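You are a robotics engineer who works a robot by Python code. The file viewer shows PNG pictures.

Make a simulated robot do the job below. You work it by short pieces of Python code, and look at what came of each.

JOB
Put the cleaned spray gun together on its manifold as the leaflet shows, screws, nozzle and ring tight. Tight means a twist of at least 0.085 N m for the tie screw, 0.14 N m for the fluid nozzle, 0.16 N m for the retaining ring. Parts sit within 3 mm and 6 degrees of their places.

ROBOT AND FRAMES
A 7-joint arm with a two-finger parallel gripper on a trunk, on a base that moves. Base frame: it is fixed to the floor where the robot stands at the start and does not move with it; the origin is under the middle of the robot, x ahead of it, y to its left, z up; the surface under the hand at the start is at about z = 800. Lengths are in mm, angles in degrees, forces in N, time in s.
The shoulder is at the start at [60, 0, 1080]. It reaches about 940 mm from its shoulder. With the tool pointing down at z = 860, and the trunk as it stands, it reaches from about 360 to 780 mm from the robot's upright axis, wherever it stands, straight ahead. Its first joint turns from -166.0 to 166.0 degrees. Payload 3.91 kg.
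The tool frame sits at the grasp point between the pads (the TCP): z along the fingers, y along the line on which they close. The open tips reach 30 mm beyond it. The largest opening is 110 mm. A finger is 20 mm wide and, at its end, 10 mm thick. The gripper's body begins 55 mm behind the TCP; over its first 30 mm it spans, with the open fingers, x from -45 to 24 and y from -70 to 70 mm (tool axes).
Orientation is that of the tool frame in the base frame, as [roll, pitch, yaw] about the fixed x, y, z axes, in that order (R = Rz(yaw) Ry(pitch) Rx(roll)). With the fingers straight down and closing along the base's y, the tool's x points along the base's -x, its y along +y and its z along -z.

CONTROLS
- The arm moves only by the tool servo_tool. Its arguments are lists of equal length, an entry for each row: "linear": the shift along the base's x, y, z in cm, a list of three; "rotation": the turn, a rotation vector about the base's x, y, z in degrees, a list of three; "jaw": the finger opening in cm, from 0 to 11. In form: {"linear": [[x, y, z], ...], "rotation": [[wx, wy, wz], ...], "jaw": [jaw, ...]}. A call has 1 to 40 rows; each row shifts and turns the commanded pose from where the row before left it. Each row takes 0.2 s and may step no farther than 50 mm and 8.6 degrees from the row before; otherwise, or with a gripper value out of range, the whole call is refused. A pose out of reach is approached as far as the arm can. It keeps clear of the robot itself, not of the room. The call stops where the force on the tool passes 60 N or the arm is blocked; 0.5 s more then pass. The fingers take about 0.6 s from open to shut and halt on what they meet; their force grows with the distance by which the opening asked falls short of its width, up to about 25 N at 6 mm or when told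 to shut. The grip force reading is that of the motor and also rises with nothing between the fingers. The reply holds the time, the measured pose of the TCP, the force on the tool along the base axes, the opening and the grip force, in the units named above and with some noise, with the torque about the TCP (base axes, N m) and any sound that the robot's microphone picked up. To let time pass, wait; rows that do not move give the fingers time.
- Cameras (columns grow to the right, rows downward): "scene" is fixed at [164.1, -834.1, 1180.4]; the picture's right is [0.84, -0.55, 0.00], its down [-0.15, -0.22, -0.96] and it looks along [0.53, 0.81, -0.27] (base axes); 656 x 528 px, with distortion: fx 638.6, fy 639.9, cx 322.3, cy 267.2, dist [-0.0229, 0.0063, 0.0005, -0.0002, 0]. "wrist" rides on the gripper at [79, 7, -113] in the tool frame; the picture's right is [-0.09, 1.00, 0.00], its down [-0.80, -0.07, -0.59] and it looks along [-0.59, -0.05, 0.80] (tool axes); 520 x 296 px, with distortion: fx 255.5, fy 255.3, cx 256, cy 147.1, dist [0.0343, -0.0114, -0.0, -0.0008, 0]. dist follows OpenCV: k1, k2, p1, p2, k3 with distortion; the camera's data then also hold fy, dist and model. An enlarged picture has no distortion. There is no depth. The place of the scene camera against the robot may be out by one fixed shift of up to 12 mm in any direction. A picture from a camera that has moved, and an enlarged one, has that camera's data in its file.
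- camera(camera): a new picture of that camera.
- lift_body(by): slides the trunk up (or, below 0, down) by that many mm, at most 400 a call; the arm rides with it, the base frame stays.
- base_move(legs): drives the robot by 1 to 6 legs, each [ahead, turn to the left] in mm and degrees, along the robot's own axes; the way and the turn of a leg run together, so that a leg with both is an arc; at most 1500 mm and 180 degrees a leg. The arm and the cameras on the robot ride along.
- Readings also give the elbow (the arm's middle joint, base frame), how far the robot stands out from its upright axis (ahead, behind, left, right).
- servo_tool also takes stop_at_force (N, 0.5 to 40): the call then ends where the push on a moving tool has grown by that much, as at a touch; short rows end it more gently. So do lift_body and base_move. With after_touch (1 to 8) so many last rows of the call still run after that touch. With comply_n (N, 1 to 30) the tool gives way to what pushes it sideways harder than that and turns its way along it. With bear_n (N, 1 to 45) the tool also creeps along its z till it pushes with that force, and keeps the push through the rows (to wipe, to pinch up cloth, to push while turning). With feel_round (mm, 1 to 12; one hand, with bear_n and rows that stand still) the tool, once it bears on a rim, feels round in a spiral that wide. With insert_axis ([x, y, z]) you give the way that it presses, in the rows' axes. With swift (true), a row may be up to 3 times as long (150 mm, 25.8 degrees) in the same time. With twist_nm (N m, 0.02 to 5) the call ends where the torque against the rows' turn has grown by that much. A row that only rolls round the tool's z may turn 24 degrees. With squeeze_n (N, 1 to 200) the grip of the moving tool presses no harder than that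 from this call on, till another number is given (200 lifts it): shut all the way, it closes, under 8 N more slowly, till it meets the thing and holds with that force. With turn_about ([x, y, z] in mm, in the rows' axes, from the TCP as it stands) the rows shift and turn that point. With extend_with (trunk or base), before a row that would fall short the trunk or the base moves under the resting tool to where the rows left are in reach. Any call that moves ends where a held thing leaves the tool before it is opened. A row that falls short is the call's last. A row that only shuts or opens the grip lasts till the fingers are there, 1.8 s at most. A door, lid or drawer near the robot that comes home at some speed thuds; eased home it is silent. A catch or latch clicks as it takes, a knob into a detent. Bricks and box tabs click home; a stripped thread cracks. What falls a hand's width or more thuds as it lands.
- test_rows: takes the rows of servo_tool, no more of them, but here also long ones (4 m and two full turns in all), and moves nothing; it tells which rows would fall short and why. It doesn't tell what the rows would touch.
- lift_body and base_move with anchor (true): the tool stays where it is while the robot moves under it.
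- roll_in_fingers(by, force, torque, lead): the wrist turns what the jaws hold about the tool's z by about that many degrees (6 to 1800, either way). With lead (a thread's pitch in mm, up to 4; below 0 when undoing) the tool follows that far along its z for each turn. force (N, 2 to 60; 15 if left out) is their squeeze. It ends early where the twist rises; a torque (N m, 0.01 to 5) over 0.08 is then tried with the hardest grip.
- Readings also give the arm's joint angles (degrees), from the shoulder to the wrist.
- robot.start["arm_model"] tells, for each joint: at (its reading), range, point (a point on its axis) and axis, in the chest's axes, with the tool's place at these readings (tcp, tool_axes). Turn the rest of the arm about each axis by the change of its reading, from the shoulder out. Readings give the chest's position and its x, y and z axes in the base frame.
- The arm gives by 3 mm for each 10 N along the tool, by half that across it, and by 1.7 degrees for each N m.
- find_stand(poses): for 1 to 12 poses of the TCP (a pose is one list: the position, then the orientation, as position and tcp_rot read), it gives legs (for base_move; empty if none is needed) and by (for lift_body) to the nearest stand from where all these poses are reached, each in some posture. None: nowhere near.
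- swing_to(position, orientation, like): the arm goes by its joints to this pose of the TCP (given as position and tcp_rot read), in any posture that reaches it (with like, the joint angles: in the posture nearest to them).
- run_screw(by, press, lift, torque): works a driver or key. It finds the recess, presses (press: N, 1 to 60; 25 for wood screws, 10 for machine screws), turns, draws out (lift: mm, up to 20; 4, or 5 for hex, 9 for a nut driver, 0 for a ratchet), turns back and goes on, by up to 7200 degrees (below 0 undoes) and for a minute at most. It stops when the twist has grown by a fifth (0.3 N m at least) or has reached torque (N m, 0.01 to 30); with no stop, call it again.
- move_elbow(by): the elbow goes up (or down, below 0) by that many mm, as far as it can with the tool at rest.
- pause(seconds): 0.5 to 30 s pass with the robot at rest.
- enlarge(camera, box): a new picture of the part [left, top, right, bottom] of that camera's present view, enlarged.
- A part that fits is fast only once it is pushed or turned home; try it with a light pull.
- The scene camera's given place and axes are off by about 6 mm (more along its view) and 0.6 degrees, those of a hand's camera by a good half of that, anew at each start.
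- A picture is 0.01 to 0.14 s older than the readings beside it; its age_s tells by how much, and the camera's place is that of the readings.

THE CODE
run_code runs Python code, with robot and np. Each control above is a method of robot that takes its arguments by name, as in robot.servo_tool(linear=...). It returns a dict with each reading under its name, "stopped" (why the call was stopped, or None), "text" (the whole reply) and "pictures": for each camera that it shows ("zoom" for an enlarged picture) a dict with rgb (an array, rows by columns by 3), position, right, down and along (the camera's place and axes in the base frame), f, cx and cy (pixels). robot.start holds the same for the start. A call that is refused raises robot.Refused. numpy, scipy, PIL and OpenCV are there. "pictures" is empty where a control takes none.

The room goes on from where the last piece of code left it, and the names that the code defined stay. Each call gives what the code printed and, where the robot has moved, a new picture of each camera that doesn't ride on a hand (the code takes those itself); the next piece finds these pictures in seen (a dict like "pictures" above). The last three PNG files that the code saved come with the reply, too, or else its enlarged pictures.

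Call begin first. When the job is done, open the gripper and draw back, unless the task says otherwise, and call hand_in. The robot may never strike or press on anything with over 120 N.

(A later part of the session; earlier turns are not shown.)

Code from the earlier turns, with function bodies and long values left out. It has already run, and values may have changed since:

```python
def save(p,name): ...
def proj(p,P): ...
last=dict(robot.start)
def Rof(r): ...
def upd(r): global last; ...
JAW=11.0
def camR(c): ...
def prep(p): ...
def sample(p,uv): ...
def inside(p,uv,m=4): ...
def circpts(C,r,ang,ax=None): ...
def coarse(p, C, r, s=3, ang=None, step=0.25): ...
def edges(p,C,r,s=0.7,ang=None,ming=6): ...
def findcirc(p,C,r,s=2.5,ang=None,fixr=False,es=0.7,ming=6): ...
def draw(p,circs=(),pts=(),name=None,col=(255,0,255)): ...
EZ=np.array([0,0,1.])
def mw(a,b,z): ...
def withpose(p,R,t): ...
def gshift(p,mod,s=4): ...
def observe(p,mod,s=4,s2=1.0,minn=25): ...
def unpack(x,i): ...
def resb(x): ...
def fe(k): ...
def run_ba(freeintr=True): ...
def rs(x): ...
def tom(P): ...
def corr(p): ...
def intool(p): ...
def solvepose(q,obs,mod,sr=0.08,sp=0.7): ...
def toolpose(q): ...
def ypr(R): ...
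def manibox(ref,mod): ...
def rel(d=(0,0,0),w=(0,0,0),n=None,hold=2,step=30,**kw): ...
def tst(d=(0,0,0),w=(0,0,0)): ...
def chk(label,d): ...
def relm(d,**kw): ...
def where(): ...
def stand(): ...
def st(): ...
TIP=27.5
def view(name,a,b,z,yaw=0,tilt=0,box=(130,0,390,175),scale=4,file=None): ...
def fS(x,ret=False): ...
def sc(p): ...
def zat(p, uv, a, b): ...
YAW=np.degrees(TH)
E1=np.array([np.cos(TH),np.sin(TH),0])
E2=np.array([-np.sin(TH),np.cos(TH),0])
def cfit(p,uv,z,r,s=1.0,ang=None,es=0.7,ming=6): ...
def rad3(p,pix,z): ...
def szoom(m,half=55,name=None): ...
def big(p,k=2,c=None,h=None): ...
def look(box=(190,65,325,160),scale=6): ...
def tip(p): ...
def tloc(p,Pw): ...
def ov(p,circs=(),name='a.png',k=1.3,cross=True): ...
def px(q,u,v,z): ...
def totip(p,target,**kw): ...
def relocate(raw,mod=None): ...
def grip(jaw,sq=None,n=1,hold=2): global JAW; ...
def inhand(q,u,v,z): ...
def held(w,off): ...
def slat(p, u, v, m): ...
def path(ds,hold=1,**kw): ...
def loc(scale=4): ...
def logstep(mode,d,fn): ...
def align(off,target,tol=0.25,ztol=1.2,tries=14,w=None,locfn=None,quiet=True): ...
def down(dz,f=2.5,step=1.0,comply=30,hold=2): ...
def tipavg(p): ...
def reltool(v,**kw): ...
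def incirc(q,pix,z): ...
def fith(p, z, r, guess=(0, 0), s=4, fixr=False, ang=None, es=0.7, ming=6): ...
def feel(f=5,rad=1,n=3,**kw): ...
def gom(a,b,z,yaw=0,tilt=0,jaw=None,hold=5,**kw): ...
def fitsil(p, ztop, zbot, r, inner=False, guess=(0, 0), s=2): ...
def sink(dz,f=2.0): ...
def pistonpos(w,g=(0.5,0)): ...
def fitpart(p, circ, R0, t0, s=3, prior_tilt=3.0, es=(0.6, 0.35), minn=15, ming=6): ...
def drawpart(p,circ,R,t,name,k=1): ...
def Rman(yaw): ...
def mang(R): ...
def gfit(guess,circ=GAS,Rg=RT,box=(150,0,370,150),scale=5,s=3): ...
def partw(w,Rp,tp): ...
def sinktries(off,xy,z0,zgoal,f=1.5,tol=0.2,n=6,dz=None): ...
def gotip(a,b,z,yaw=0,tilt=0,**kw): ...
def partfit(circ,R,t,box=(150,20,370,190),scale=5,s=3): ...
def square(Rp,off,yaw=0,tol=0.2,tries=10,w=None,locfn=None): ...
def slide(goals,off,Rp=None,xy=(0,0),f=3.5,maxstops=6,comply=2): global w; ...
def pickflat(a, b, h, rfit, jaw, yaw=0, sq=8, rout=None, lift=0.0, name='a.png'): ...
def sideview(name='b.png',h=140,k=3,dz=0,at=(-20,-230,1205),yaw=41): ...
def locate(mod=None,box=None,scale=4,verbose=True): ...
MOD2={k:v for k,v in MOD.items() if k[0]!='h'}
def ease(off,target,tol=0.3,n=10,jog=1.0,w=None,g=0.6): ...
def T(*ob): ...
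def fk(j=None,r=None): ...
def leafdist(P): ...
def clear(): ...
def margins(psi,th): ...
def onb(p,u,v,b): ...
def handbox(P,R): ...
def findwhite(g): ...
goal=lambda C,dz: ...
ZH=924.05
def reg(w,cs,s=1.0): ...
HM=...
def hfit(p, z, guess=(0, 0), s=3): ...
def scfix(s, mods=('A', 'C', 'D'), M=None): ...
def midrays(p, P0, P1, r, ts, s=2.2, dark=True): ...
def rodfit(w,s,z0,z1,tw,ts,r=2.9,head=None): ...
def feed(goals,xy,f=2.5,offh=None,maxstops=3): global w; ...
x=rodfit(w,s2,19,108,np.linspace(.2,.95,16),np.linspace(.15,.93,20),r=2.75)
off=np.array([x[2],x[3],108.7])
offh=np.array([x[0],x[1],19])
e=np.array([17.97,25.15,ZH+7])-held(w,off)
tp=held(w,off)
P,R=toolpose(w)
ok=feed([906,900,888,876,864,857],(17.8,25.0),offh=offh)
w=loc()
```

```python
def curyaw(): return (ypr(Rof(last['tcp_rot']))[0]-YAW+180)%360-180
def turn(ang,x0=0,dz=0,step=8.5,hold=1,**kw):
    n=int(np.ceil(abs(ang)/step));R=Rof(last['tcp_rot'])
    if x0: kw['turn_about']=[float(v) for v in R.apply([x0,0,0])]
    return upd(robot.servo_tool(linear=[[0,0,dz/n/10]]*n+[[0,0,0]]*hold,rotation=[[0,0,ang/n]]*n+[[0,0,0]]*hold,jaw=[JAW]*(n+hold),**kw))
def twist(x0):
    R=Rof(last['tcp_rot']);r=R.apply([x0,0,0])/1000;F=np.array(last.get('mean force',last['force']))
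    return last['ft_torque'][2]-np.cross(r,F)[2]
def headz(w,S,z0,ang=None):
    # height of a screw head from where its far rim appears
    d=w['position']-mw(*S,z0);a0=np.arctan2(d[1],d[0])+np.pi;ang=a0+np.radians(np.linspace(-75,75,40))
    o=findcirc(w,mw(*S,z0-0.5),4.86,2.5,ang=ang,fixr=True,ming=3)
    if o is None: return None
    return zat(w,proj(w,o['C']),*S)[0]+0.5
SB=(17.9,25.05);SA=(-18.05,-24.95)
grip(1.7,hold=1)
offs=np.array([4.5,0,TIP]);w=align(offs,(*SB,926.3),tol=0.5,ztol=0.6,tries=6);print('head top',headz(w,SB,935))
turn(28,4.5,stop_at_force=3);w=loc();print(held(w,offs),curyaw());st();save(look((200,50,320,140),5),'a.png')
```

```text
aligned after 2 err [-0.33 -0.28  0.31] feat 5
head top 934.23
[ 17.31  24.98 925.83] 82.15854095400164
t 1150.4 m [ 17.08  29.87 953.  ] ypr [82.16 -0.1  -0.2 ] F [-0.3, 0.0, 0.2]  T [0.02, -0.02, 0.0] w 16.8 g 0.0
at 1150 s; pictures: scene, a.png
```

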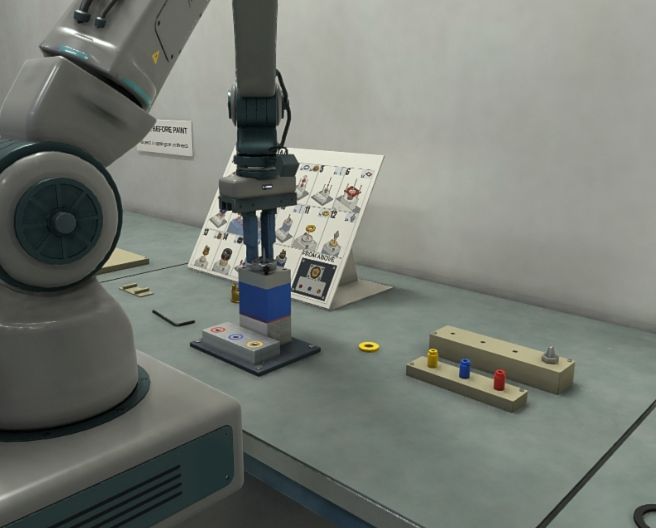

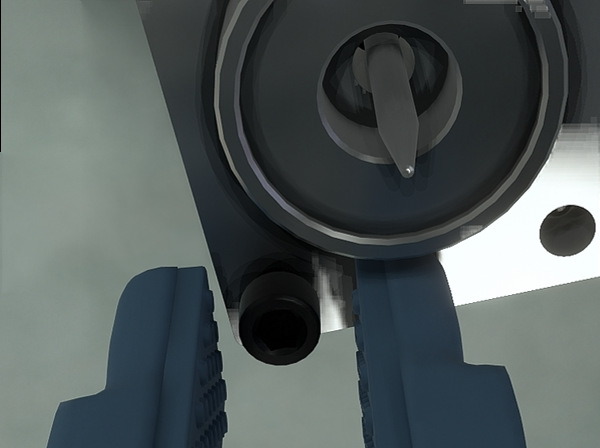

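```python
def stroke(x0,half=28,mid=54.3,sq=14,tw=0.07,dz=0,jaw=1.6,back=True):
    grip(0,sq=sq,hold=0);F0=np.array(last['force']);wd=last['width']
    y0=curyaw();r=turn(mid-half-y0,x0,dz=-dz,twist_nm=tw,hold=2);y1=curyaw();T=twist(x0);F=last.get('mean force');stp=r['stopped']
    if not stp or back:
        grip(jaw,hold=0)
        if not stp: r2=turn(mid+half-y1,x0,dz=dz,stop_at_force=4)
    print('turned %.0f T %.2f F'%(y0-y1,T),F,'w',wd,(stp or '')[:90],last.get('sound',''),(last['stopped'] or '')[:60])
    return y0-y1,stp
tot=0
for i in range(3):
    a,stp=stroke(4.5,dz=0.5);tot+=a
    w=loc();print('   ',held(w,offs),'head top',headz(w,SB,934.5),tot,last['clock'])
    if stp: break
save(look((200,50,320,140),5),'a.png');print(last['text'])
```

```text
turned 56 T 0.01 F [1.06, 1.54, 2.59] w 9.5   
    [ 18.29  24.3  926.26] head top 934.24 56.00000000000003 1155.7
turned 57 T -0.00 F [-1.07, 0.58, 2.8] w 9.2   
    [ 17.75  23.8  926.52] head top 934.06 112.80000000000004 1161.0
turned 56 T -0.02 F [-3.33, -2.32, -0.18] w 9.2   
    [ 18.12  24.43 926.96] head top 933.9 169.19999999999996 1167.3
clock: 1167.3
position: [607.9, 21.0, 955.3]
tcp_rot: [-179.8, 0.1, -83.7]
force: [-0.6, -0.9, -0.3]
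ft_torque: [-0.04, 0.01, -0.02]
width: 15.8
gripper_force: 0.1
joint angles: [3.8, 32.3, 37.2, 112.1, -27.7, 44.4, -33.1]
elbow: [470.0, -213.2, 1386.8]
joints allow a turn about the tool's z of: [280.0, -170.0]
trunk travel left (down, up): [-526.0, 84.0]
robot x, y, heading: [189.0, -288.6, 13.9]
stands out: [538.0, 251.0, 260.0, 258.0]
chest position: [189.7, -288.5, 1080.9]
chest axes: [[0.9714, 0.2375, 0.0001], [-0.2375, 0.9714, -0.0001], [-0.0001, 0.0001, 1.0]]
at 1167 s; pictures: scene, a.png
```

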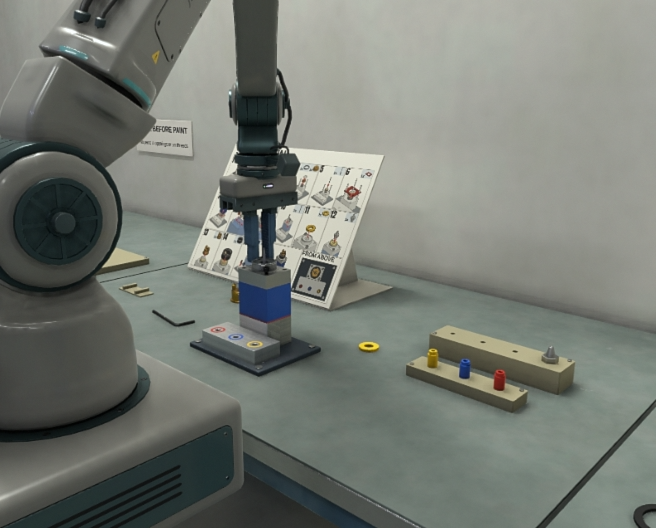

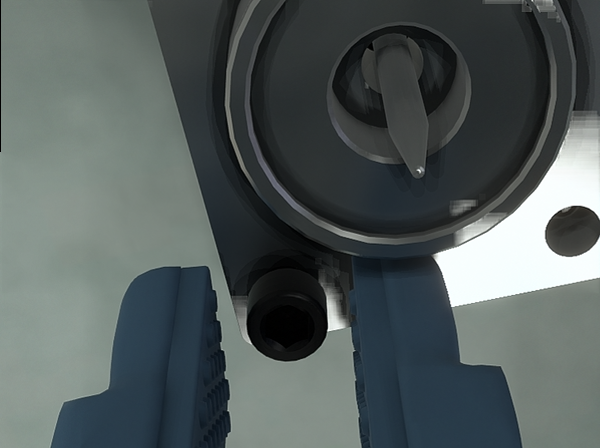

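```python
def turnc(ang,x0=0,e=(0,0,0),step=8.5,hold=1,**kw):
    n=int(np.ceil(abs(ang)/step));R=Rof(last['tcp_rot']);d=(e[0]*E1+e[1]*E2+e[2]*EZ)/n/10
    if x0: kw['turn_about']=[float(v) for v in R.apply([x0,0,0])]
    return upd(robot.servo_tool(linear=[list(d)]*n+[[0,0,0]]*hold,rotation=[[0,0,ang/n]]*n+[[0,0,0]]*hold,jaw=[JAW]*(n+hold),**kw))
def runin(S,x0,n,zt=926.0,half=28,mid=54.3,sq=14,tw=0.07,dz=0.25,jaw=1.6,zh=934,g=0.4):
    global w,tot
    offs=np.array([x0,0,TIP])
    for i in range(n):
        w=loc();m=held(w,offs);e=(np.array([*S,zt])-m)*g;hz=headz(w,S,zh);zh=hz or zh
        if np.linalg.norm(e)>1.2: print('far off',m);return False
        grip(0,sq=sq,hold=0);wd=last['width'];y0=curyaw()
        r=turnc(mid-half-y0,x0,(0,0,-dz),twist_nm=tw,hold=2);y1=curyaw();tot+=y0-y1
        print(m,'head %.2f'%(hz or 0),'turn %.0f tot %.0f T %.2f'%(y0-y1,tot,twist(x0)),last.get('mean force'),wd,last.get('sound',''))
        if r['stopped']: print(r['stopped']);return True
        grip(jaw,hold=0);r=turnc(mid+half-y1,x0,e+[0,0,dz],stop_at_force=4)
        if r['stopped']: print('BACK',r['stopped']);return False
    return False
LBOX=(170,0,350,125)
res=runin(SB,4.5,14);print(res);st();save(look((200,50,320,140),5),'a.png')
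```

```text
[ 18.12  24.43 926.96] head 933.94 turn 57 tot 226 T -0.01 [-1.49, 0.3, 3.01] 8.7 
[ 19.28  24.34 926.42] head 933.78 turn 57 tot 282 T -0.01 [-1.05, 0.48, 0.25] 8.7 
[ 16.95  25.22 926.11] head 933.62 turn 57 tot 339 T -0.04 [1.13, 1.61, 0.11] 8.7 
[ 18.93  23.91 926.24] head 933.48 turn 56 tot 396 T 0.01 [-2.92, 3.07, 0.24] 8.8 
[ 16.97  24.7  926.36] head 933.29 turn 57 tot 453 T -0.04 [0.69, 1.86, 2.7] 8.9 
[ 17.71  25.68 925.95] head 933.17 turn 56 tot 509 T -0.00 [-0.39, 2.18, 0.46] 9.2 
[ 17.03  24.49 926.06] head 932.99 turn 56 tot 565 T -0.01 [-1.0, -0.58, -2.62] 8.9 
[ 17.09  24.03 927.67] head 932.84 turn 56 tot 622 T -0.02 [1.1, -0.94, 3.14] 9.0 
[ 16.86  25.02 925.47] head 932.68 turn 56 tot 678 T -0.01 [2.2, 0.9, -0.21] 9.0 
[ 17.37  25.4  926.69] head 932.52 turn 56 tot 734 T -0.01 [2.87, 0.41, 0.45] 9.3 
[ 17.42  25.19 927.1 ] head 932.38 turn 57 tot 790 T 0.02 [-0.5, -0.32, 0.05] 9.5 
[ 18.03  23.93 926.79] head 932.23 turn 56 tot 846 T -0.07 [-3.08, -1.44, 2.67] 9.5 
[ 19.6   25.49 926.14] head 932.07 turn 56 tot 902 T 0.02 [0.2, 1.7, 0.4] 9.2 
[ 17.9   25.18 926.15] head 931.92 turn 56 tot 958 T -0.01 [1.86, 1.03, 0.1] 9.1 
False
t 1244.7 m [ 18.25  32.15 953.4 ] ypr [82.36 -0.   -0.1 ] F [-0.4, 0.5, 0.3]  T [0.01, -0.02, -0.01] w 15.9 g 0.0
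at 1245 s; pictures: scene, a.png
```

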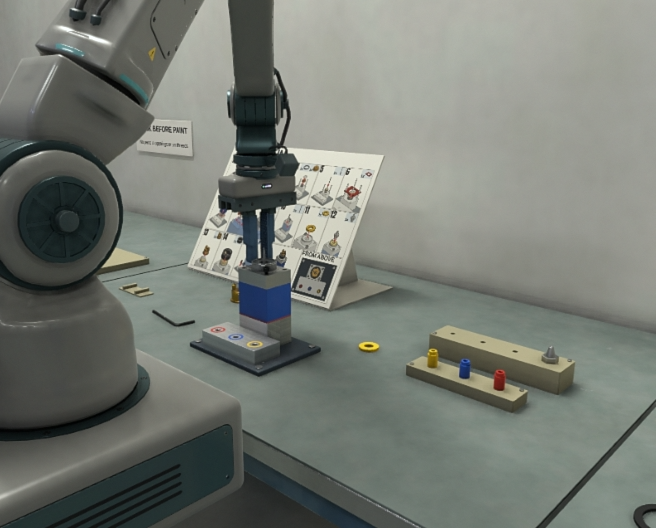

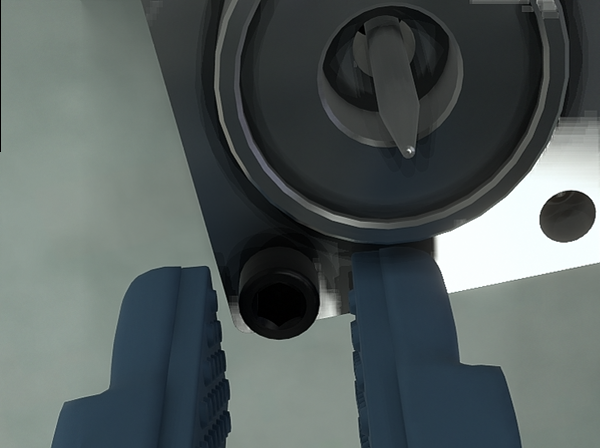

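```python
res=runin(SB,4.5,17,zt=925.7,zh=931.8);print(res);st();save(look((200,50,320,140),5),'a.png')
```

```text
[ 17.61  26.6  926.62] head 931.78 turn 56 tot 1014 T -0.01 [2.28, 0.32, 0.25] 8.7 
[ 18.25  25.15 925.88] head 931.64 turn 56 tot 1070 T 0.01 [-0.32, 2.04, -2.57] 8.6 
[ 17.8   25.02 926.9 ] head 931.45 turn 56 tot 1126 T 0.00 [2.03, 0.09, 0.77] 8.4 
[ 17.74  25.86 927.28] head 931.30 turn 57 tot 1183 T -0.01 [0.96, -1.33, 5.5] 9.1 
[ 16.61  25.63 926.57] head 931.12 turn 56 tot 1239 T -0.01 [2.5, -2.36, 0.34] 8.7 
[ 19.14  24.68 925.87] head 931.01 turn 57 tot 1296 T 0.00 [-3.43, 1.29, 0.61] 9.0 
[ 17.6   25.72 925.83] head 930.83 turn 56 tot 1352 T -0.06 [1.8, 0.67, 0.46] 9.0 
[ 17.49  25.9  926.27] head 930.66 turn 56 tot 1408 T -0.02 [2.68, -0.03, 0.51] 9.0 
[ 17.72  25.54 925.38] head 930.52 turn 56 tot 1464 T 0.04 [-1.21, -1.2, 2.69] 9.3 
[ 17.65  25.73 926.67] head 930.35 turn 57 tot 1522 T 0.01 [1.41, 1.48, 0.86] 9.2 
[ 17.41  25.82 927.51] head 930.19 turn 56 tot 1578 T 0.03 [0.93, -3.19, 0.87] 8.7 
[ 18.31  25.02 925.21] head 930.04 turn 56 tot 1634 T 0.00 [0.96, -1.13, -0.31] 9.5 
[ 17.87  24.72 926.92] head 929.89 turn 56 tot 1690 T -0.04 [-0.6, -0.08, 0.26] 8.9 
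[ 18.21  24.46 926.66] head 929.69 turn 56 tot 1747 T 0.03 [-1.6, 0.68, 0.4] 8.3 
[ 17.85  24.78 926.13] head 929.45 turn 56 tot 1803 T 0.05 [-2.32, 0.49, 0.06] 8.1 
[ 18.49  25.13 927.12] head 929.10 turn 33 tot 1836 T 0.04 None 8.3 
stopped in row 5: the torque grew by the amount asked; the commanded pose is now the measured one
True
t 1333.6 m [ 21.2  30.3 954.2] ypr [49.66 -0.4  -0.1 ] F [0.3, -0.5, 0.0]  T [-0.06, -0.01, 0.04] w 8.2 g 16.9 stopped in row 5: the torque grew by the amount asked; the commanded pose is now the measured one
at 1334 s; pictures: scene, a.png
```

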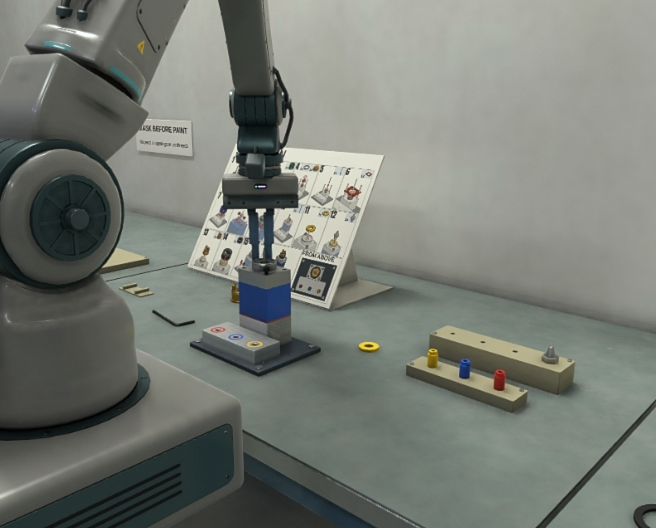

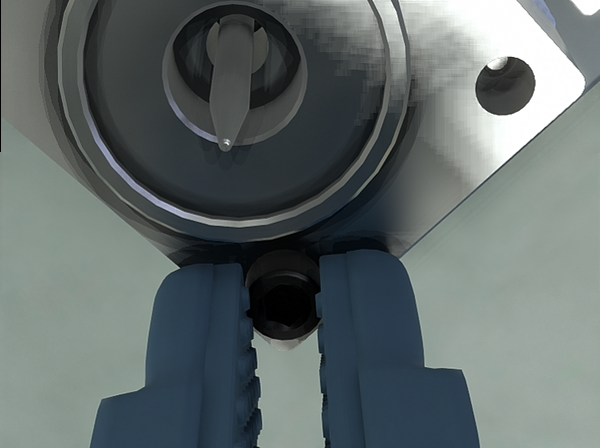

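```python
grip(1.6,hold=1);totB=tot
relm((0,0,45),step=15,hold=1)
c=np.array([np.cos(np.radians(54.3)),np.sin(np.radians(54.3))])
tA=np.array(SA)-4.5*c
gom(*tA,1000,54.3,0,step=20,hold=3)
LMOD={**MOD2,**{k:HM[k] for k in 'CD'}};LBOX=(170,35,360,175)
offs=np.array([-4.5,0,TIP]);w=loc();print(held(w,offs),list(w['obs']))
e=np.array([*SA,940])-held(w,offs);relm(e,step=8,hold=3);w=align(offs,(*SA,939),tol=0.6,ztol=1.5,tries=5)
sink(held(w,offs)[2]-926.3,2.5);w=loc();print(held(w,offs),list(w['obs']),headz(w,SA,934.5))
turn(28,-4.5,stop_at_force=3);w=loc();print(held(w,offs),curyaw(),list(w['obs']),headz(w,SA,934.5));st();save(w,'a.png')
save(big(szoom((-18,-25,935)),3,(-18,-25,935),120),'b.png')
```

```text
[-15.94 -23.98 974.24] ['bo', 'ro', 'bi', 'ri', 'rv2', 'rv3']
aligned after 5 err [ 0.44 -0.46 -0.55] feat 6
[-18.25 -24.33 926.4 ] ['bo', 'ro', 'bi', 'ri', 'rv2', 'rv3'] 934.2
[-17.78 -24.28 926.13] 82.15854095400164 ['yo', 'bo', 'ro', 'yi', 'bi', 'ri', 'D'] 934.02
t 1346.7 m [-18.26 -26.66 953.9 ] ypr [82.16 -0.1   0.1 ] F [0.7, 0.1, 1.0]  T [0.04, 0.01, 0.02] w 15.9 g 0.1
at 1347 s; pictures: scene, a.png, b.png
```

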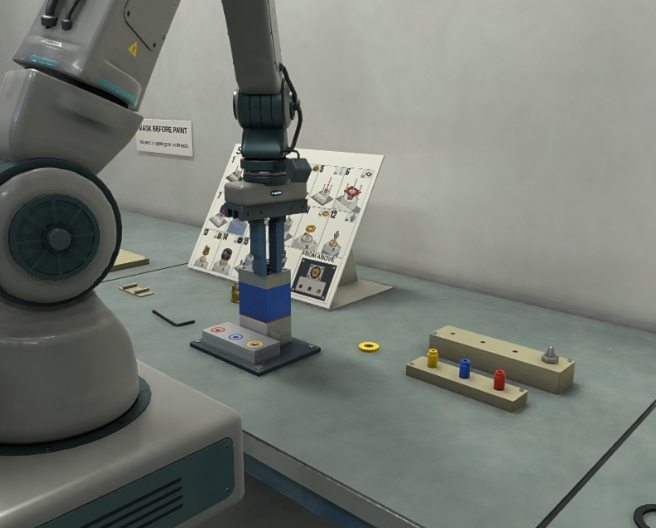

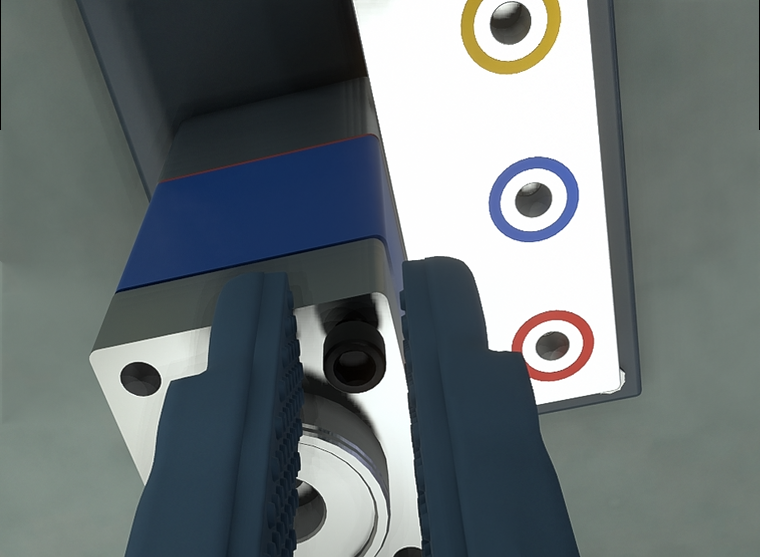

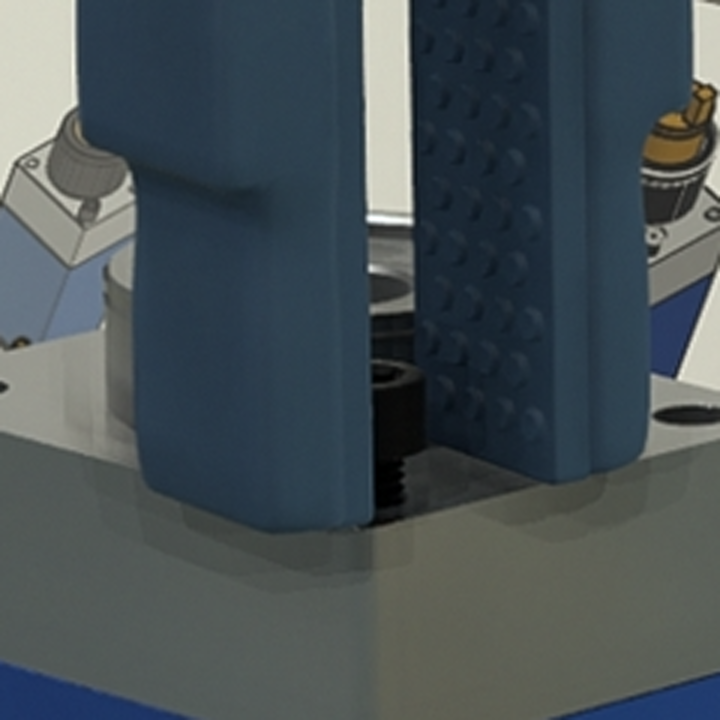

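```python
tot=0;LBOX=(180,35,350,150)
res=runin(SA,-4.5,17,zt=925.9,zh=934.1);print(res);st();save(look((200,50,320,150),5),'a.png')
```

```text
[-17.8  -24.33 926.22] head 934.06 turn 56 tot 56 T -0.01 [3.08, 0.78, 4.5] 9.4 
[-17.53 -23.44 926.32] head 933.90 turn 57 tot 113 T -0.01 [1.16, 2.21, 0.26] 9.2 
[-18.4  -25.83 925.34] head 933.85 turn 56 tot 169 T -0.01 [-1.94, 0.25, 0.21] 8.8 
[-17.43 -23.76 926.1 ] head 933.58 turn 56 tot 225 T 0.02 [2.14, 0.61, -0.19] 8.6 
[-17.58 -25.81 926.65] head 933.47 turn 56 tot 281 T 0.01 [-0.7, 0.24, -0.04] 8.6 
[-18.57 -24.52 926.1 ] head 933.32 turn 56 tot 338 T 0.01 [3.12, 2.34, -0.19] 8.8 
[-19.65 -24.19 926.4 ] head 933.14 turn 57 tot 394 T 0.03 [3.89, 0.78, 0.23] 8.9 
[-18.05 -25.26 927.23] head 933.04 turn 56 tot 450 T 0.01 [-0.77, 0.34, 0.31] 8.8 
[-18.2  -25.66 927.43] head 932.85 turn 56 tot 507 T -0.03 [-1.89, 1.44, 0.53] 9.2 
[-17.72 -26.08 926.55] head 932.66 turn 56 tot 563 T 0.02 [-1.73, -0.31, 2.65] 9.1 
[-18.46 -25.81 925.96] head 932.55 turn 56 tot 619 T 0.01 [0.77, -0.25, 0.01] 9.2 
[-17.48 -24.66 924.97] head 932.40 turn 56 tot 676 T -0.01 [1.53, 3.7, 0.06] 9.2 
[-17.54 -24.47 926.39] head 932.20 turn 56 tot 731 T -0.01 [1.56, -1.68, 0.12] 9.2 
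[-17.17 -24.28 925.79] head 932.04 turn 57 tot 788 T -0.02 [2.1, -1.19, -0.17] 9.2 
[-17.08 -23.03 925.88] head 931.90 turn 56 tot 845 T 0.05 [2.32, -0.82, -2.85] 9.3 
[-18.23 -24.89 924.97] head 931.76 turn 56 tot 901 T 0.03 [0.3, -1.61, -3.17] 9.1 
[-18.56 -25.62 927.65] head 931.60 turn 56 tot 957 T -0.03 [-1.77, -1.82, 0.02] 8.7 
False
t 1438.6 m [-17.67 -27.62 955.3 ] ypr [82.36 -0.1  -0.1 ] F [0.5, 0.1, -0.3]  T [0.0, 0.01, -0.01] w 15.5 g 0.1
at 1439 s; pictures: scene, a.png
```

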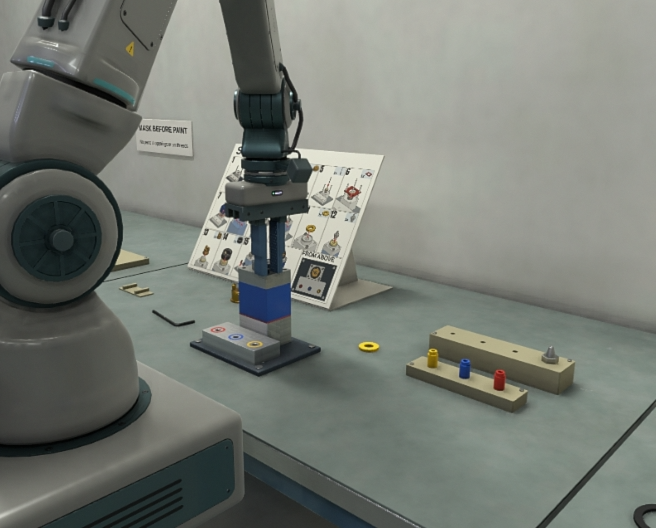

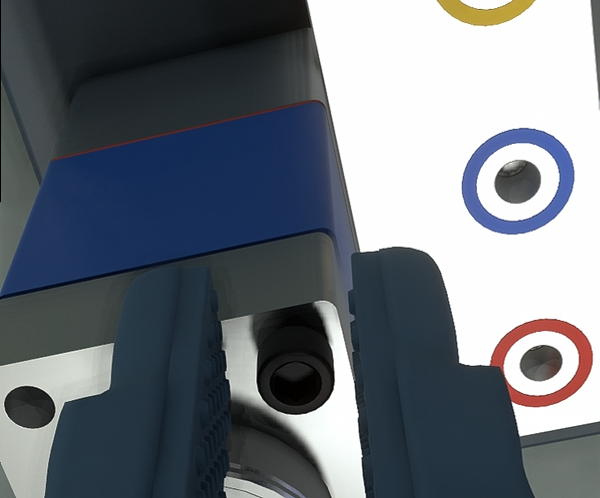

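```python
res=runin(SA,-4.5,19,zt=925.8,zh=931.4,g=0.3);print(res);st();save(look((200,50,320,150),5),'a.png')
save(big(szoom((-18,-25,935)),3,(-18,-25,935),120),'b.png')
```

```text
[-17.71 -25.58 926.29] head 931.48 turn 56 tot 1014 T -0.01 [-2.04, -2.0, 0.09] 8.9 
[-17.31 -24.51 926.65] head 931.32 turn 57 tot 1071 T -0.02 [-1.32, 1.21, -0.1] 8.7 
[-18.67 -24.21 925.94] head 931.10 turn 56 tot 1127 T 0.00 [2.53, 1.89, -0.15] 8.9 
[-17.71 -24.72 925.35] head 930.99 turn 56 tot 1183 T -0.03 [0.14, -0.27, 0.05] 8.7 
[-18.25 -24.97 926.87] head 930.88 turn 56 tot 1239 T 0.03 [-1.8, 0.68, 0.52] 9.1 
[-17.59 -24.77 926.55] head 930.68 turn 57 tot 1296 T 0.01 [0.07, -1.43, -3.02] 8.9 
[-18.73 -25.33 927.11] head 930.53 turn 56 tot 1352 T -0.00 [0.99, -1.05, 0.19] 9.2 
[-18.73 -24.31 927.6 ] head 930.33 turn 56 tot 1408 T 0.03 [2.4, 3.87, 0.09] 8.8 
[-17.19 -25.02 927.08] head 930.20 turn 57 tot 1465 T 0.03 [-2.69, -1.05, -0.27] 9.7 
[-17.57 -24.29 927.29] head 930.00 turn 56 tot 1521 T 0.01 [0.98, 1.66, 3.03] 8.7 
[-18.39 -25.38 927.11] head 929.91 turn 56 tot 1577 T -0.02 [1.06, -1.39, -0.25] 8.9 
[-17.75 -24.7  927.38] head 929.71 turn 56 tot 1634 T -0.06 [-1.56, -0.05, 0.34] 9.2 
[-18.69 -24.46 927.56] head 929.57 turn 56 tot 1690 T -0.00 [3.85, 0.39, 0.23] 9.2 
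[-18.58 -24.42 927.06] head 929.52 turn 57 tot 1747 T -0.00 [3.2, 1.14, 0.25] 8.0 
[-18.72 -24.8  927.91] head 929.51 turn 56 tot 1803 T 0.03 [-0.19, -0.41, 0.72] 8.1 
[-18.29 -24.92 926.47] head 929.50 turn 46 tot 1850 T 0.01 None 8.1 
stopped in row 7: the torque grew by the amount asked; the commanded pose is now the measured one
True
t 1524.8 m [-21.22 -26.96 954.4 ] ypr [36.06  0.3  -0.1 ] F [0.3, -0.8, 0.8]  T [-0.01, -0.01, 0.01] w 8.1 g 17.2 stopped in row 7: the torque grew by the amount asked; the commanded pose is now the measured one
at 1525 s; pictures: scene, a.png, b.png
```

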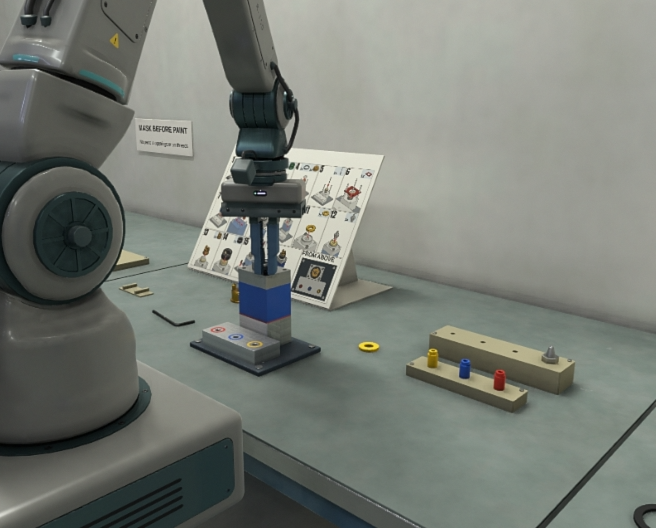

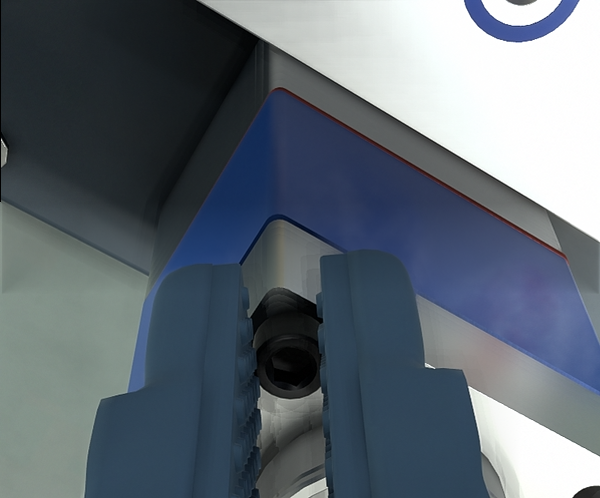

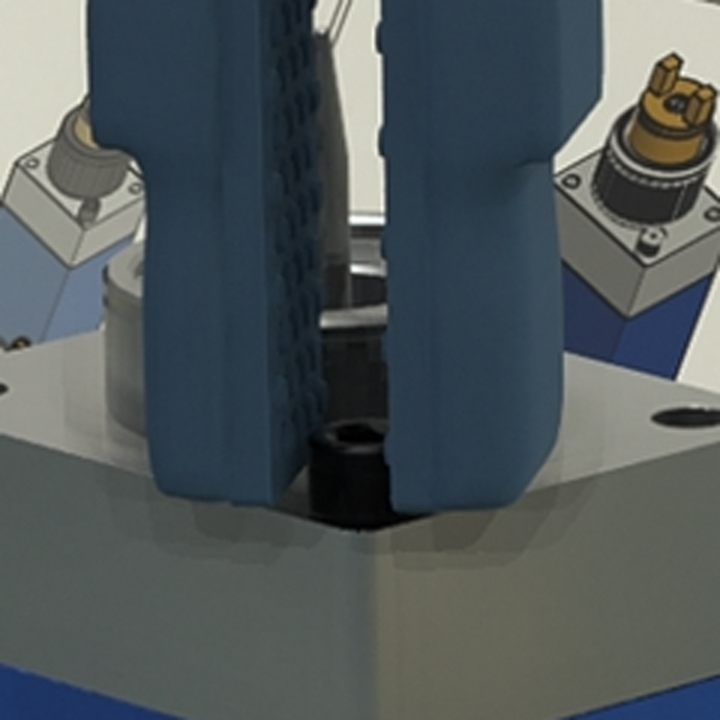

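```python
def meanT(x0,n=6):
    Ts=[];Fs=[]
    for i in range(n):
        upd(robot.servo_tool(linear=[[0,0,0]],rotation=[[0,0,0]],jaw=[JAW]));Ts.append(last['ft_torque']);Fs.append(last.get('mean force',last['force']))
    T=np.mean(Ts,0);F=np.mean(Fs,0);R=Rof(last['tcp_rot']);r=R.apply([x0,0,0])/1000
    return T[2]-np.cross(r,F)[2],F
def sockimg(S,z=929.5):
    p=look((230,92,290,126));q=intool(p);return p
grip(1.6,hold=1);turn(82-curyaw(),-4.5,stop_at_force=4)
offs=np.array([-4.0,0,TIP]);w=align(offs,(*SA,925.6),tol=0.45,ztol=0.5,tries=8)
T0,F=meanT(-4,10);print('zero',T0,F)
grip(0,sq=200,hold=1);st();ims=[sockimg(SA)['rgb']]
for i in range(12):
    r=turnc(-4,-4.0,step=2,hold=2,twist_nm=0.16);T,F=meanT(-4)
    print('yaw %.1f T %.3f'%(curyaw(),T-T0),F,last['width'],(r['stopped'] or '')[:60],r.get('sound',''))
    if T-T0>0.125 or r['stopped']: break
ims.append(sockimg(SA)['rgb']);save(np.clip(np.hstack([i[:190,:340] for i in ims])*2.0,0,255).astype(np.uint8),'a.png')
```

```text
aligned after 4 err [ 0.38 -0.06 -0.03] feat 8
zero 0.004190317087496867 [-0.22  0.15 -0.02]
t 1534.6 m [-19.13 -28.09 952.7 ] ypr [82.16  0.1  -0.1 ] F [1.1, 0.2, 0.7] [0.85, -0.32, 0.13] T [0.0, 0.02, 0.01] w 9.0 g 24.5 
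yaw 78.3 T 0.026 [ 2.16 -1.46  0.52] 9.0  
yaw 74.2 T 0.028 [-0.23 -0.16  0.36] 9.0  
yaw 70.3 T 0.003 [-0.26 -0.22  0.16] 9.0  
yaw 66.1 T -0.007 [1.67 2.08 0.19] 9.0  
yaw 62.2 T -0.020 [-0.32 -0.25  0.38] 8.9  
yaw 58.3 T 0.003 [-0.33  0.12  0.  ] 8.9  
yaw 54.1 T -0.000 [-0.42 -0.35  0.31] 8.7  
yaw 50.4 T -0.036 [-0.46 -0.68  3.68] 8.3  
yaw 46.4 T -0.012 [-1.34  2.32  2.78] 7.8  
yaw 42.3 T 0.018 [-2.57  1.06  2.9 ] 8.0  
yaw 38.4 T 0.007 [-0.9  -0.12  3.03] 8.0  
yaw 34.4 T 0.024 [-2.48  1.09  3.34] 8.0
at 1568 s; pictures: scene, a.png
```

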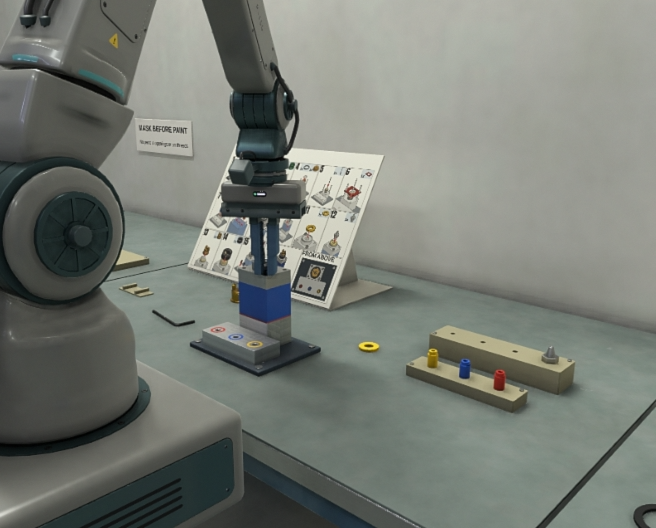

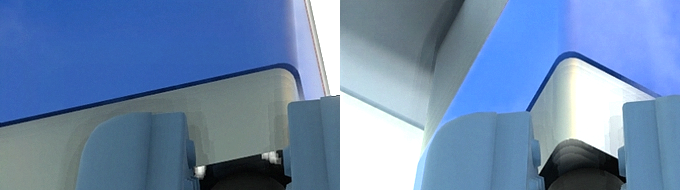

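```python
def topview(p,S,z,half=7,k=25,gain=3.0):
    # the screw head seen from above in the manifold frame (a up, b left)
    g=np.arange(-half,half,1/k);A,B=np.meshgrid(-g,-g,indexing='ij')
    Pw=mw(S[0],S[1],z)+A[...,None]*E1+B[...,None]*E2
    I=sample(p,proj(p,Pw));return np.clip(255*(I/255*gain)**0.8,0,255).astype(np.uint8)
def socket(S,z=929.8):
    w=loc();p=look((217,100,303,148));P,R=toolpose(w);q=withpose(p,camR(w),w['position']);return topview(q,S,z)
LBOX=(170,0,370,165)
ims=[socket(SA)]
r=turnc(-8,-4.0,step=2,hold=0,twist_nm=0.16);print(curyaw(),last['ft_torque'],last['force'],last['width'],r['stopped']);ims.append(socket(SA))
grip(1.6,hold=1);ims.append(socket(SA));turn(82-curyaw(),-4.0,stop_at_force=4);ims.append(socket(SA))
save(np.hstack(ims),'a.png');st()
```

```text
26.658540954001694 [-0.01, 0.01, 0.09] [-2.5, 0.9, 2.9] 7.6 None
t 1573.4 m [-18.64 -29.04 953.3 ] ypr [81.96 -0.    0.1 ] F [0.5, -0.2, 0.0]  T [0.02, -0.03, -0.01] w 15.6 g 0.0
at 1573 s; pictures: scene, a.png
```

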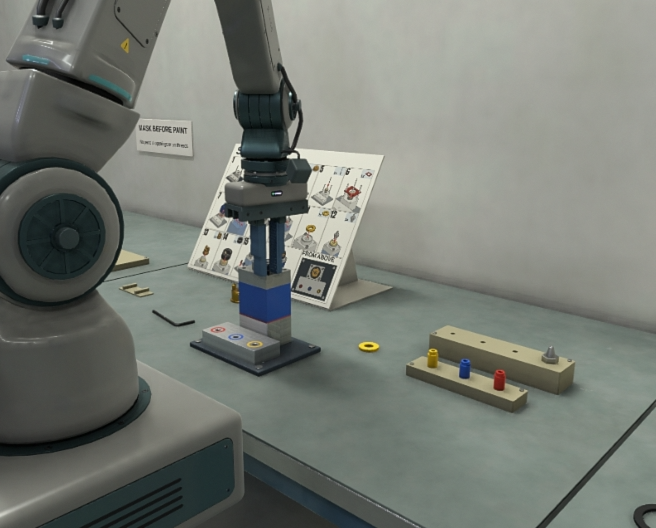

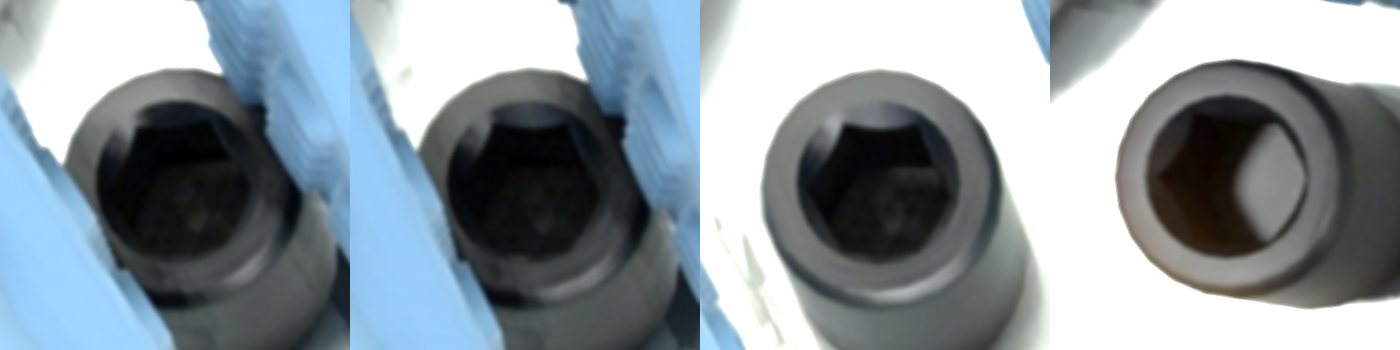

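```python
def tighten(S,x0,goal,n=13,stepdeg=4,show=True,T0=0.0,ymin=26):
    ims=[socket(S)];grip(0,sq=200,hold=1);print('w',last['width'],last['gripper_force']);ims.append(socket(S));done=False
    for i in range(n):
        if curyaw()-stepdeg<ymin-0.5: break
        r=turnc(-stepdeg,x0,step=2,hold=0,twist_nm=goal+0.04);Td=twist(x0);T,F=meanT(x0,5)
        print('yaw %.1f Tend %.2f Tmean %.3f'%(curyaw(),Td,T-T0),F,last['width'],(r['stopped'] or '')[:60],r.get('sound',''))
        if T-T0>goal or r['stopped']: done=True;break
    ims.append(socket(S));save(np.hstack(ims),'a.png');return done
offs=np.array([-4.0,0,TIP]);w=align(offs,(*SA,925.4),tol=0.45,ztol=0.5,tries=8)
done=tighten(SA,-4.0,0.125)
```

```text
aligned after 8 err [ 0.36 -1.17  0.13] feat 9
w 8.6 24.6
yaw 78.1 Tend 0.06 Tmean 0.048 [2.43 3.49 0.61] 8.8  
yaw 73.8 Tend 0.03 Tmean 0.034 [2.49 1.54 0.5 ] 8.7  
yaw 69.9 Tend 0.06 Tmean 0.060 [3.71 0.68 0.1 ] 8.7  
yaw 65.5 Tend 0.03 Tmean 0.013 [3.53 1.45 0.09] 8.8  
yaw 61.8 Tend 0.09 Tmean 0.052 [3.2  0.71 0.22] 8.8  
yaw 57.7 Tend 0.06 Tmean 0.061 [ 3.5   1.42 -0.02] 8.8  
yaw 53.9 Tend 0.03 Tmean 0.015 [3.34 1.11 0.13] 9.0  
yaw 49.7 Tend 0.04 Tmean -0.029 [3.7  1.12 0.19] 9.0  
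yaw 45.7 Tend 0.04 Tmean 0.020 [ 2.46 -1.    0.27] 9.0  
yaw 41.8 Tend 0.03 Tmean -0.009 [3.52 0.08 0.36] 9.0  
yaw 37.5 Tend 0.02 Tmean 0.003 [ 2.51 -1.18  0.42] 8.7  
yaw 33.7 Tend 0.04 Tmean -0.015 [-0.18  0.02  0.34] 8.7  
yaw 29.7 Tend 0.06 Tmean -0.048 [-0.18 -0.28  0.31] 8.0
at 1610 s; pictures: scene, a.png
```

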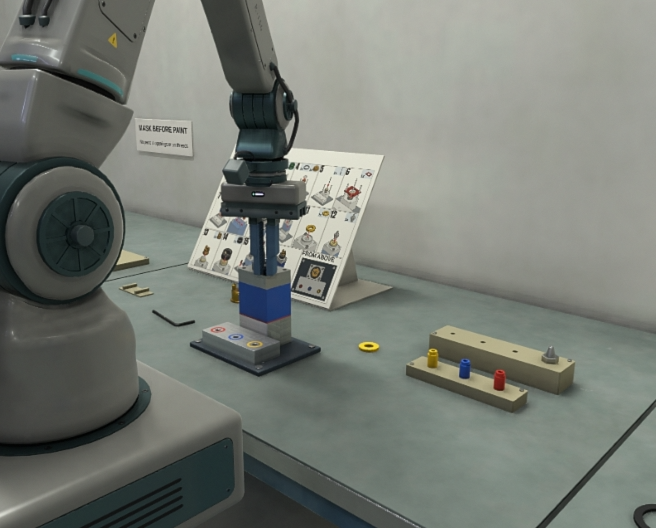

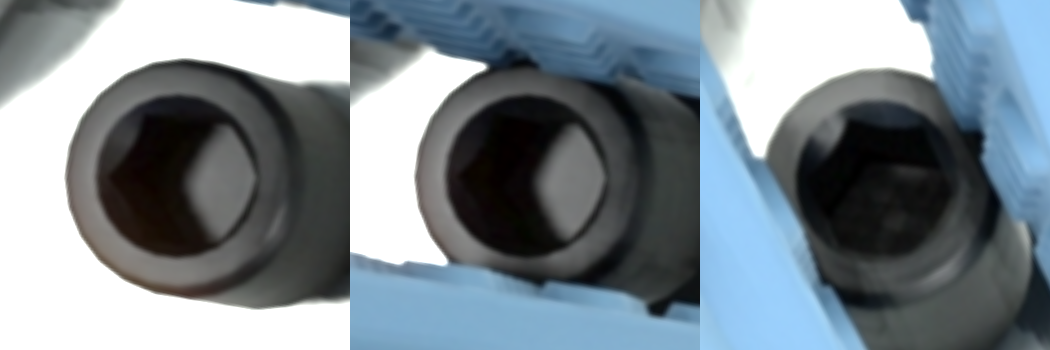

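```python
def hexang(im,k=25):
    g=im.astype(float).mean(2);c0=np.array(g.shape[::-1])/2
    # centre: the circle of the socket's chamfer, r about 3.15
    from scipy.ndimage import map_coordinates,gaussian_filter
    gs=gaussian_filter(np.log(g+15),1.2);th=np.linspace(0,2*np.pi,180,endpoint=False);best=None
    ring=lambda c,r: map_coordinates(gs,[c[1]+r*k*np.sin(th),c[0]+r*k*np.cos(th)],order=1)
    for dx in range(-20,21,1):
        for dy in range(-20,21,1):
            c=c0+[dx,dy];s=(ring(c,3.35)-ring(c,3.05)).mean()
            if best is None or s>best[0]: best=(s,c)
    c=best[1];z=sum((ring(c,r)*np.exp(-6j*th)).mean() for r in(2.6,2.7,2.8))
    return (-np.degrees(np.angle(z))/6)%60,abs(z),c
grip(1.6,hold=1);turn(76-curyaw(),-4.0,stop_at_force=4)
offs=np.array([-3.0,0,TIP]);w=align(offs,(*SA,925.2),tol=0.5,ztol=0.5,tries=8)
i0=socket(SA);print(hexang(i0))
grip(0,sq=200,hold=1);print(last['width'])
for tw in (0.07,0.09,0.11,0.13,0.15):
    y0=curyaw();r=turnc(-10,-3.0,step=2,hold=0,twist_nm=tw);print(tw,'turned %.1f'%(y0-curyaw()),last['ft_torque'],last['force'],last['width'],(r['stopped'] or '')[:50])
    if not r['stopped']: break
grip(1.6,hold=1);turn(76-curyaw(),-3.0,stop_at_force=4);i1=socket(SA);print(hexang(i1));save(np.hstack([i0,i1]),'a.png')
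```

```text
aligned after 5 err [0.2  0.24 0.49] feat 8
(np.float64(37.74389708212294), np.float64(0.22668393523024064), array([178., 177.]))
8.4
0.07 turned 0.8 [0.01, -0.01, 0.03] [-0.1, -0.4, 0.8] 8.4 stopped in row 3: the torque grew by the amount as
0.09 turned 3.4 [0.0, -0.03, 0.01] [1.1, -0.5, 0.3] 8.8 stopped in row 3: the torque grew by the amount as
0.11 turned 9.9 [0.0, 0.0, 0.09] [-1.1, 0.0, -0.1] 8.8 
(np.float64(41.25484652581842), np.float64(0.2268438196012263), array([177., 176.]))
at 1624 s; pictures: scene, a.png
```

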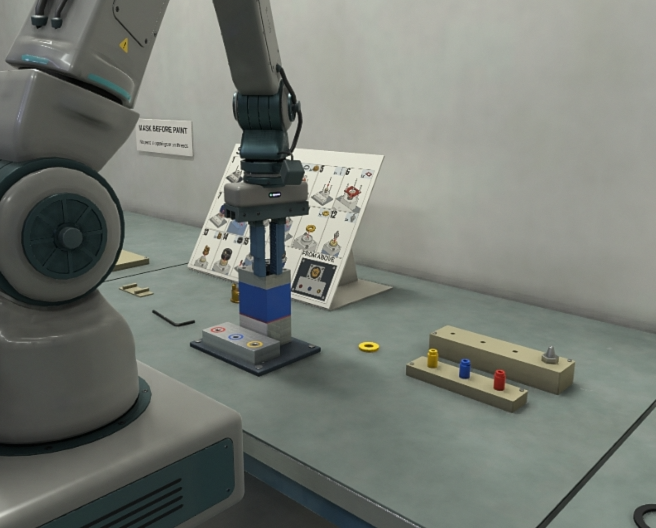

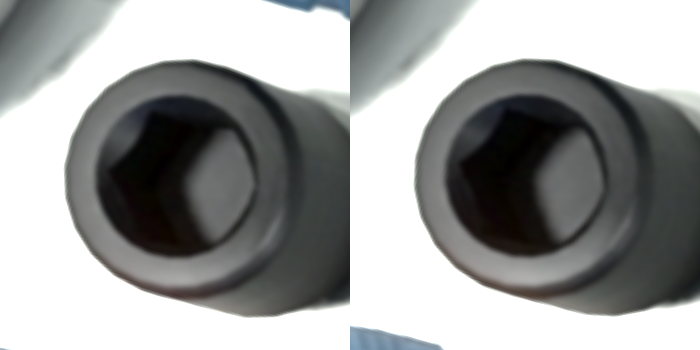

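```python
def tstroke(S,x0,tw,step,ang=44,y0=76,ymin=28):
    grip(0,sq=200,hold=1);w0=last['width'];ya=curyaw()
    r=turnc(-min(ang,ya-ymin),x0,step=step,hold=0,twist_nm=tw);a=ya-curyaw();T=twist(x0);w1=last['width'];snd=r.get('sound','')
    grip(1.6,hold=1);turn(y0-curyaw(),x0,stop_at_force=4);im=socket(S);h=hexang(im)
    print('tw',tw,'step',step,'turned %.1f Tend %.2f'%(a,T),'w',w0,w1,'STOP' if r['stopped'] else '-',(r['stopped'] or '')[:45],snd,'| hex %.1f'%h[0],'pos',held(loc(),[x0,0,TIP]))
    return im,bool(r['stopped'])
ims=[]
for tw,stp in((0.13,4),(0.13,8.5),(0.15,8.5)):
    im,s_=tstroke(SA,-3.0,tw,stp);ims.append(im)
save(np.hstack(ims),'a.png')
```

```text
tw 0.13 step 4 turned 44.0 Tend -0.01 w 8.5 8.9 -   | hex 44.8 pos [-16.98 -26.25 924.44]
tw 0.13 step 8.5 turned 44.0 Tend 0.00 w 8.2 8.9 -   | hex 45.8 pos [-16.77 -25.34 924.4 ]
tw 0.15 step 8.5 turned 43.7 Tend 0.05 w 8.4 9.0 -   | hex 46.0 pos [-18.15 -25.52 923.96]
at 1643 s; pictures: scene, a.png
```

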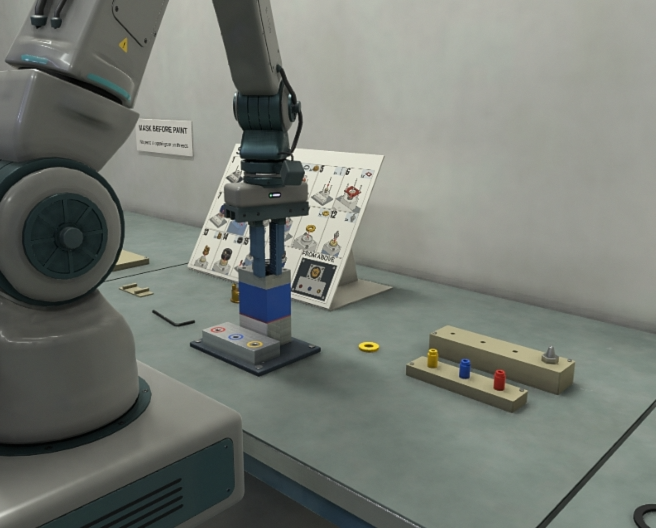

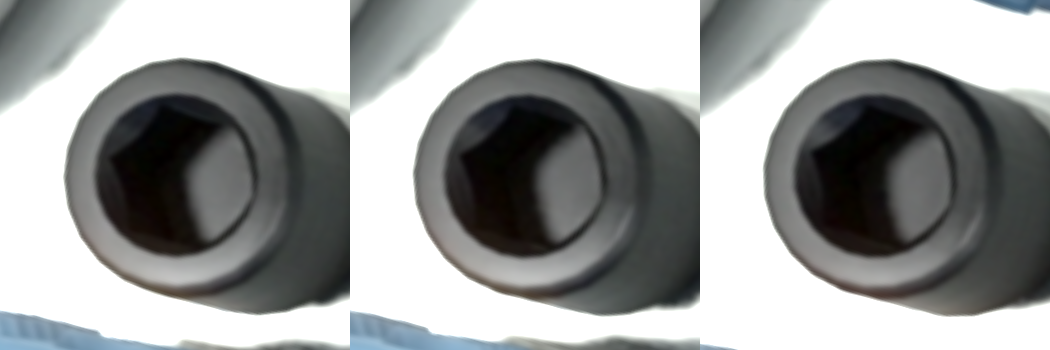

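```python
def bstroke(S,x0,tw,step,ang=48,y0=78,ymin=28,zt=924.9):
    w=loc();e=np.array([*S,zt])-held(w,[x0,0,TIP])
    if np.linalg.norm(e)>0.7: w=align(np.array([x0,0,TIP]),(*S,zt),tol=0.6,ztol=0.5,tries=4,w=w)
    grip(0,sq=200,hold=1);w0=last['width'];ya=curyaw();Tb,F=meanT(x0,8)
    r=turnc(-min(ang,ya-ymin),x0,step=step,hold=0,twist_nm=tw);a=ya-curyaw();T=twist(x0);w1=last['width'];snd=r.get('sound','')
    grip(1.6,hold=1);turn(y0-curyaw(),x0,stop_at_force=4);im=socket(S);h=hexang(im)
    print('base %.3f'%Tb,F,'tw',tw,'step',step,'turned %.1f Tend %.2f'%(a,T),'w',w0,w1,'STOP' if r['stopped'] else '-',snd,'| hex %.1f'%h[0])
    return im,bool(r['stopped'])
ims=[]
for tw,stp in((0.09,3),(0.10,3),(0.11,3),(0.12,3)):
    im,s_=bstroke(SA,-3.0,tw,stp);ims.append(im)
save(np.hstack(ims),'a.png')
```

```text
aligned after 2 err [0.1  0.15 0.38] feat 8
base -0.005 [ 0.1  -0.38  0.32] tw 0.09 step 3 turned 13.9 Tend -0.02 w 8.7 8.7 STOP  | hex 47.2
base -0.012 [1.25 0.21 0.57] tw 0.1 step 3 turned 31.6 Tend -0.05 w 8.6 8.8 STOP  | hex 50.2
aligned after 4 err [-0.63 -0.13  0.43] feat 9
base -0.024 [-1.87 -0.28  0.22] tw 0.11 step 3 turned 31.3 Tend -0.03 w 8.6 8.9 STOP  | hex 48.1
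base 0.013 [ 0.02 -0.43  0.35] tw 0.12 step 3 turned 48.0 Tend 0.13 w 9.0 9.1 -  | hex 48.7
at 1688 s; pictures: scene, a.png
```

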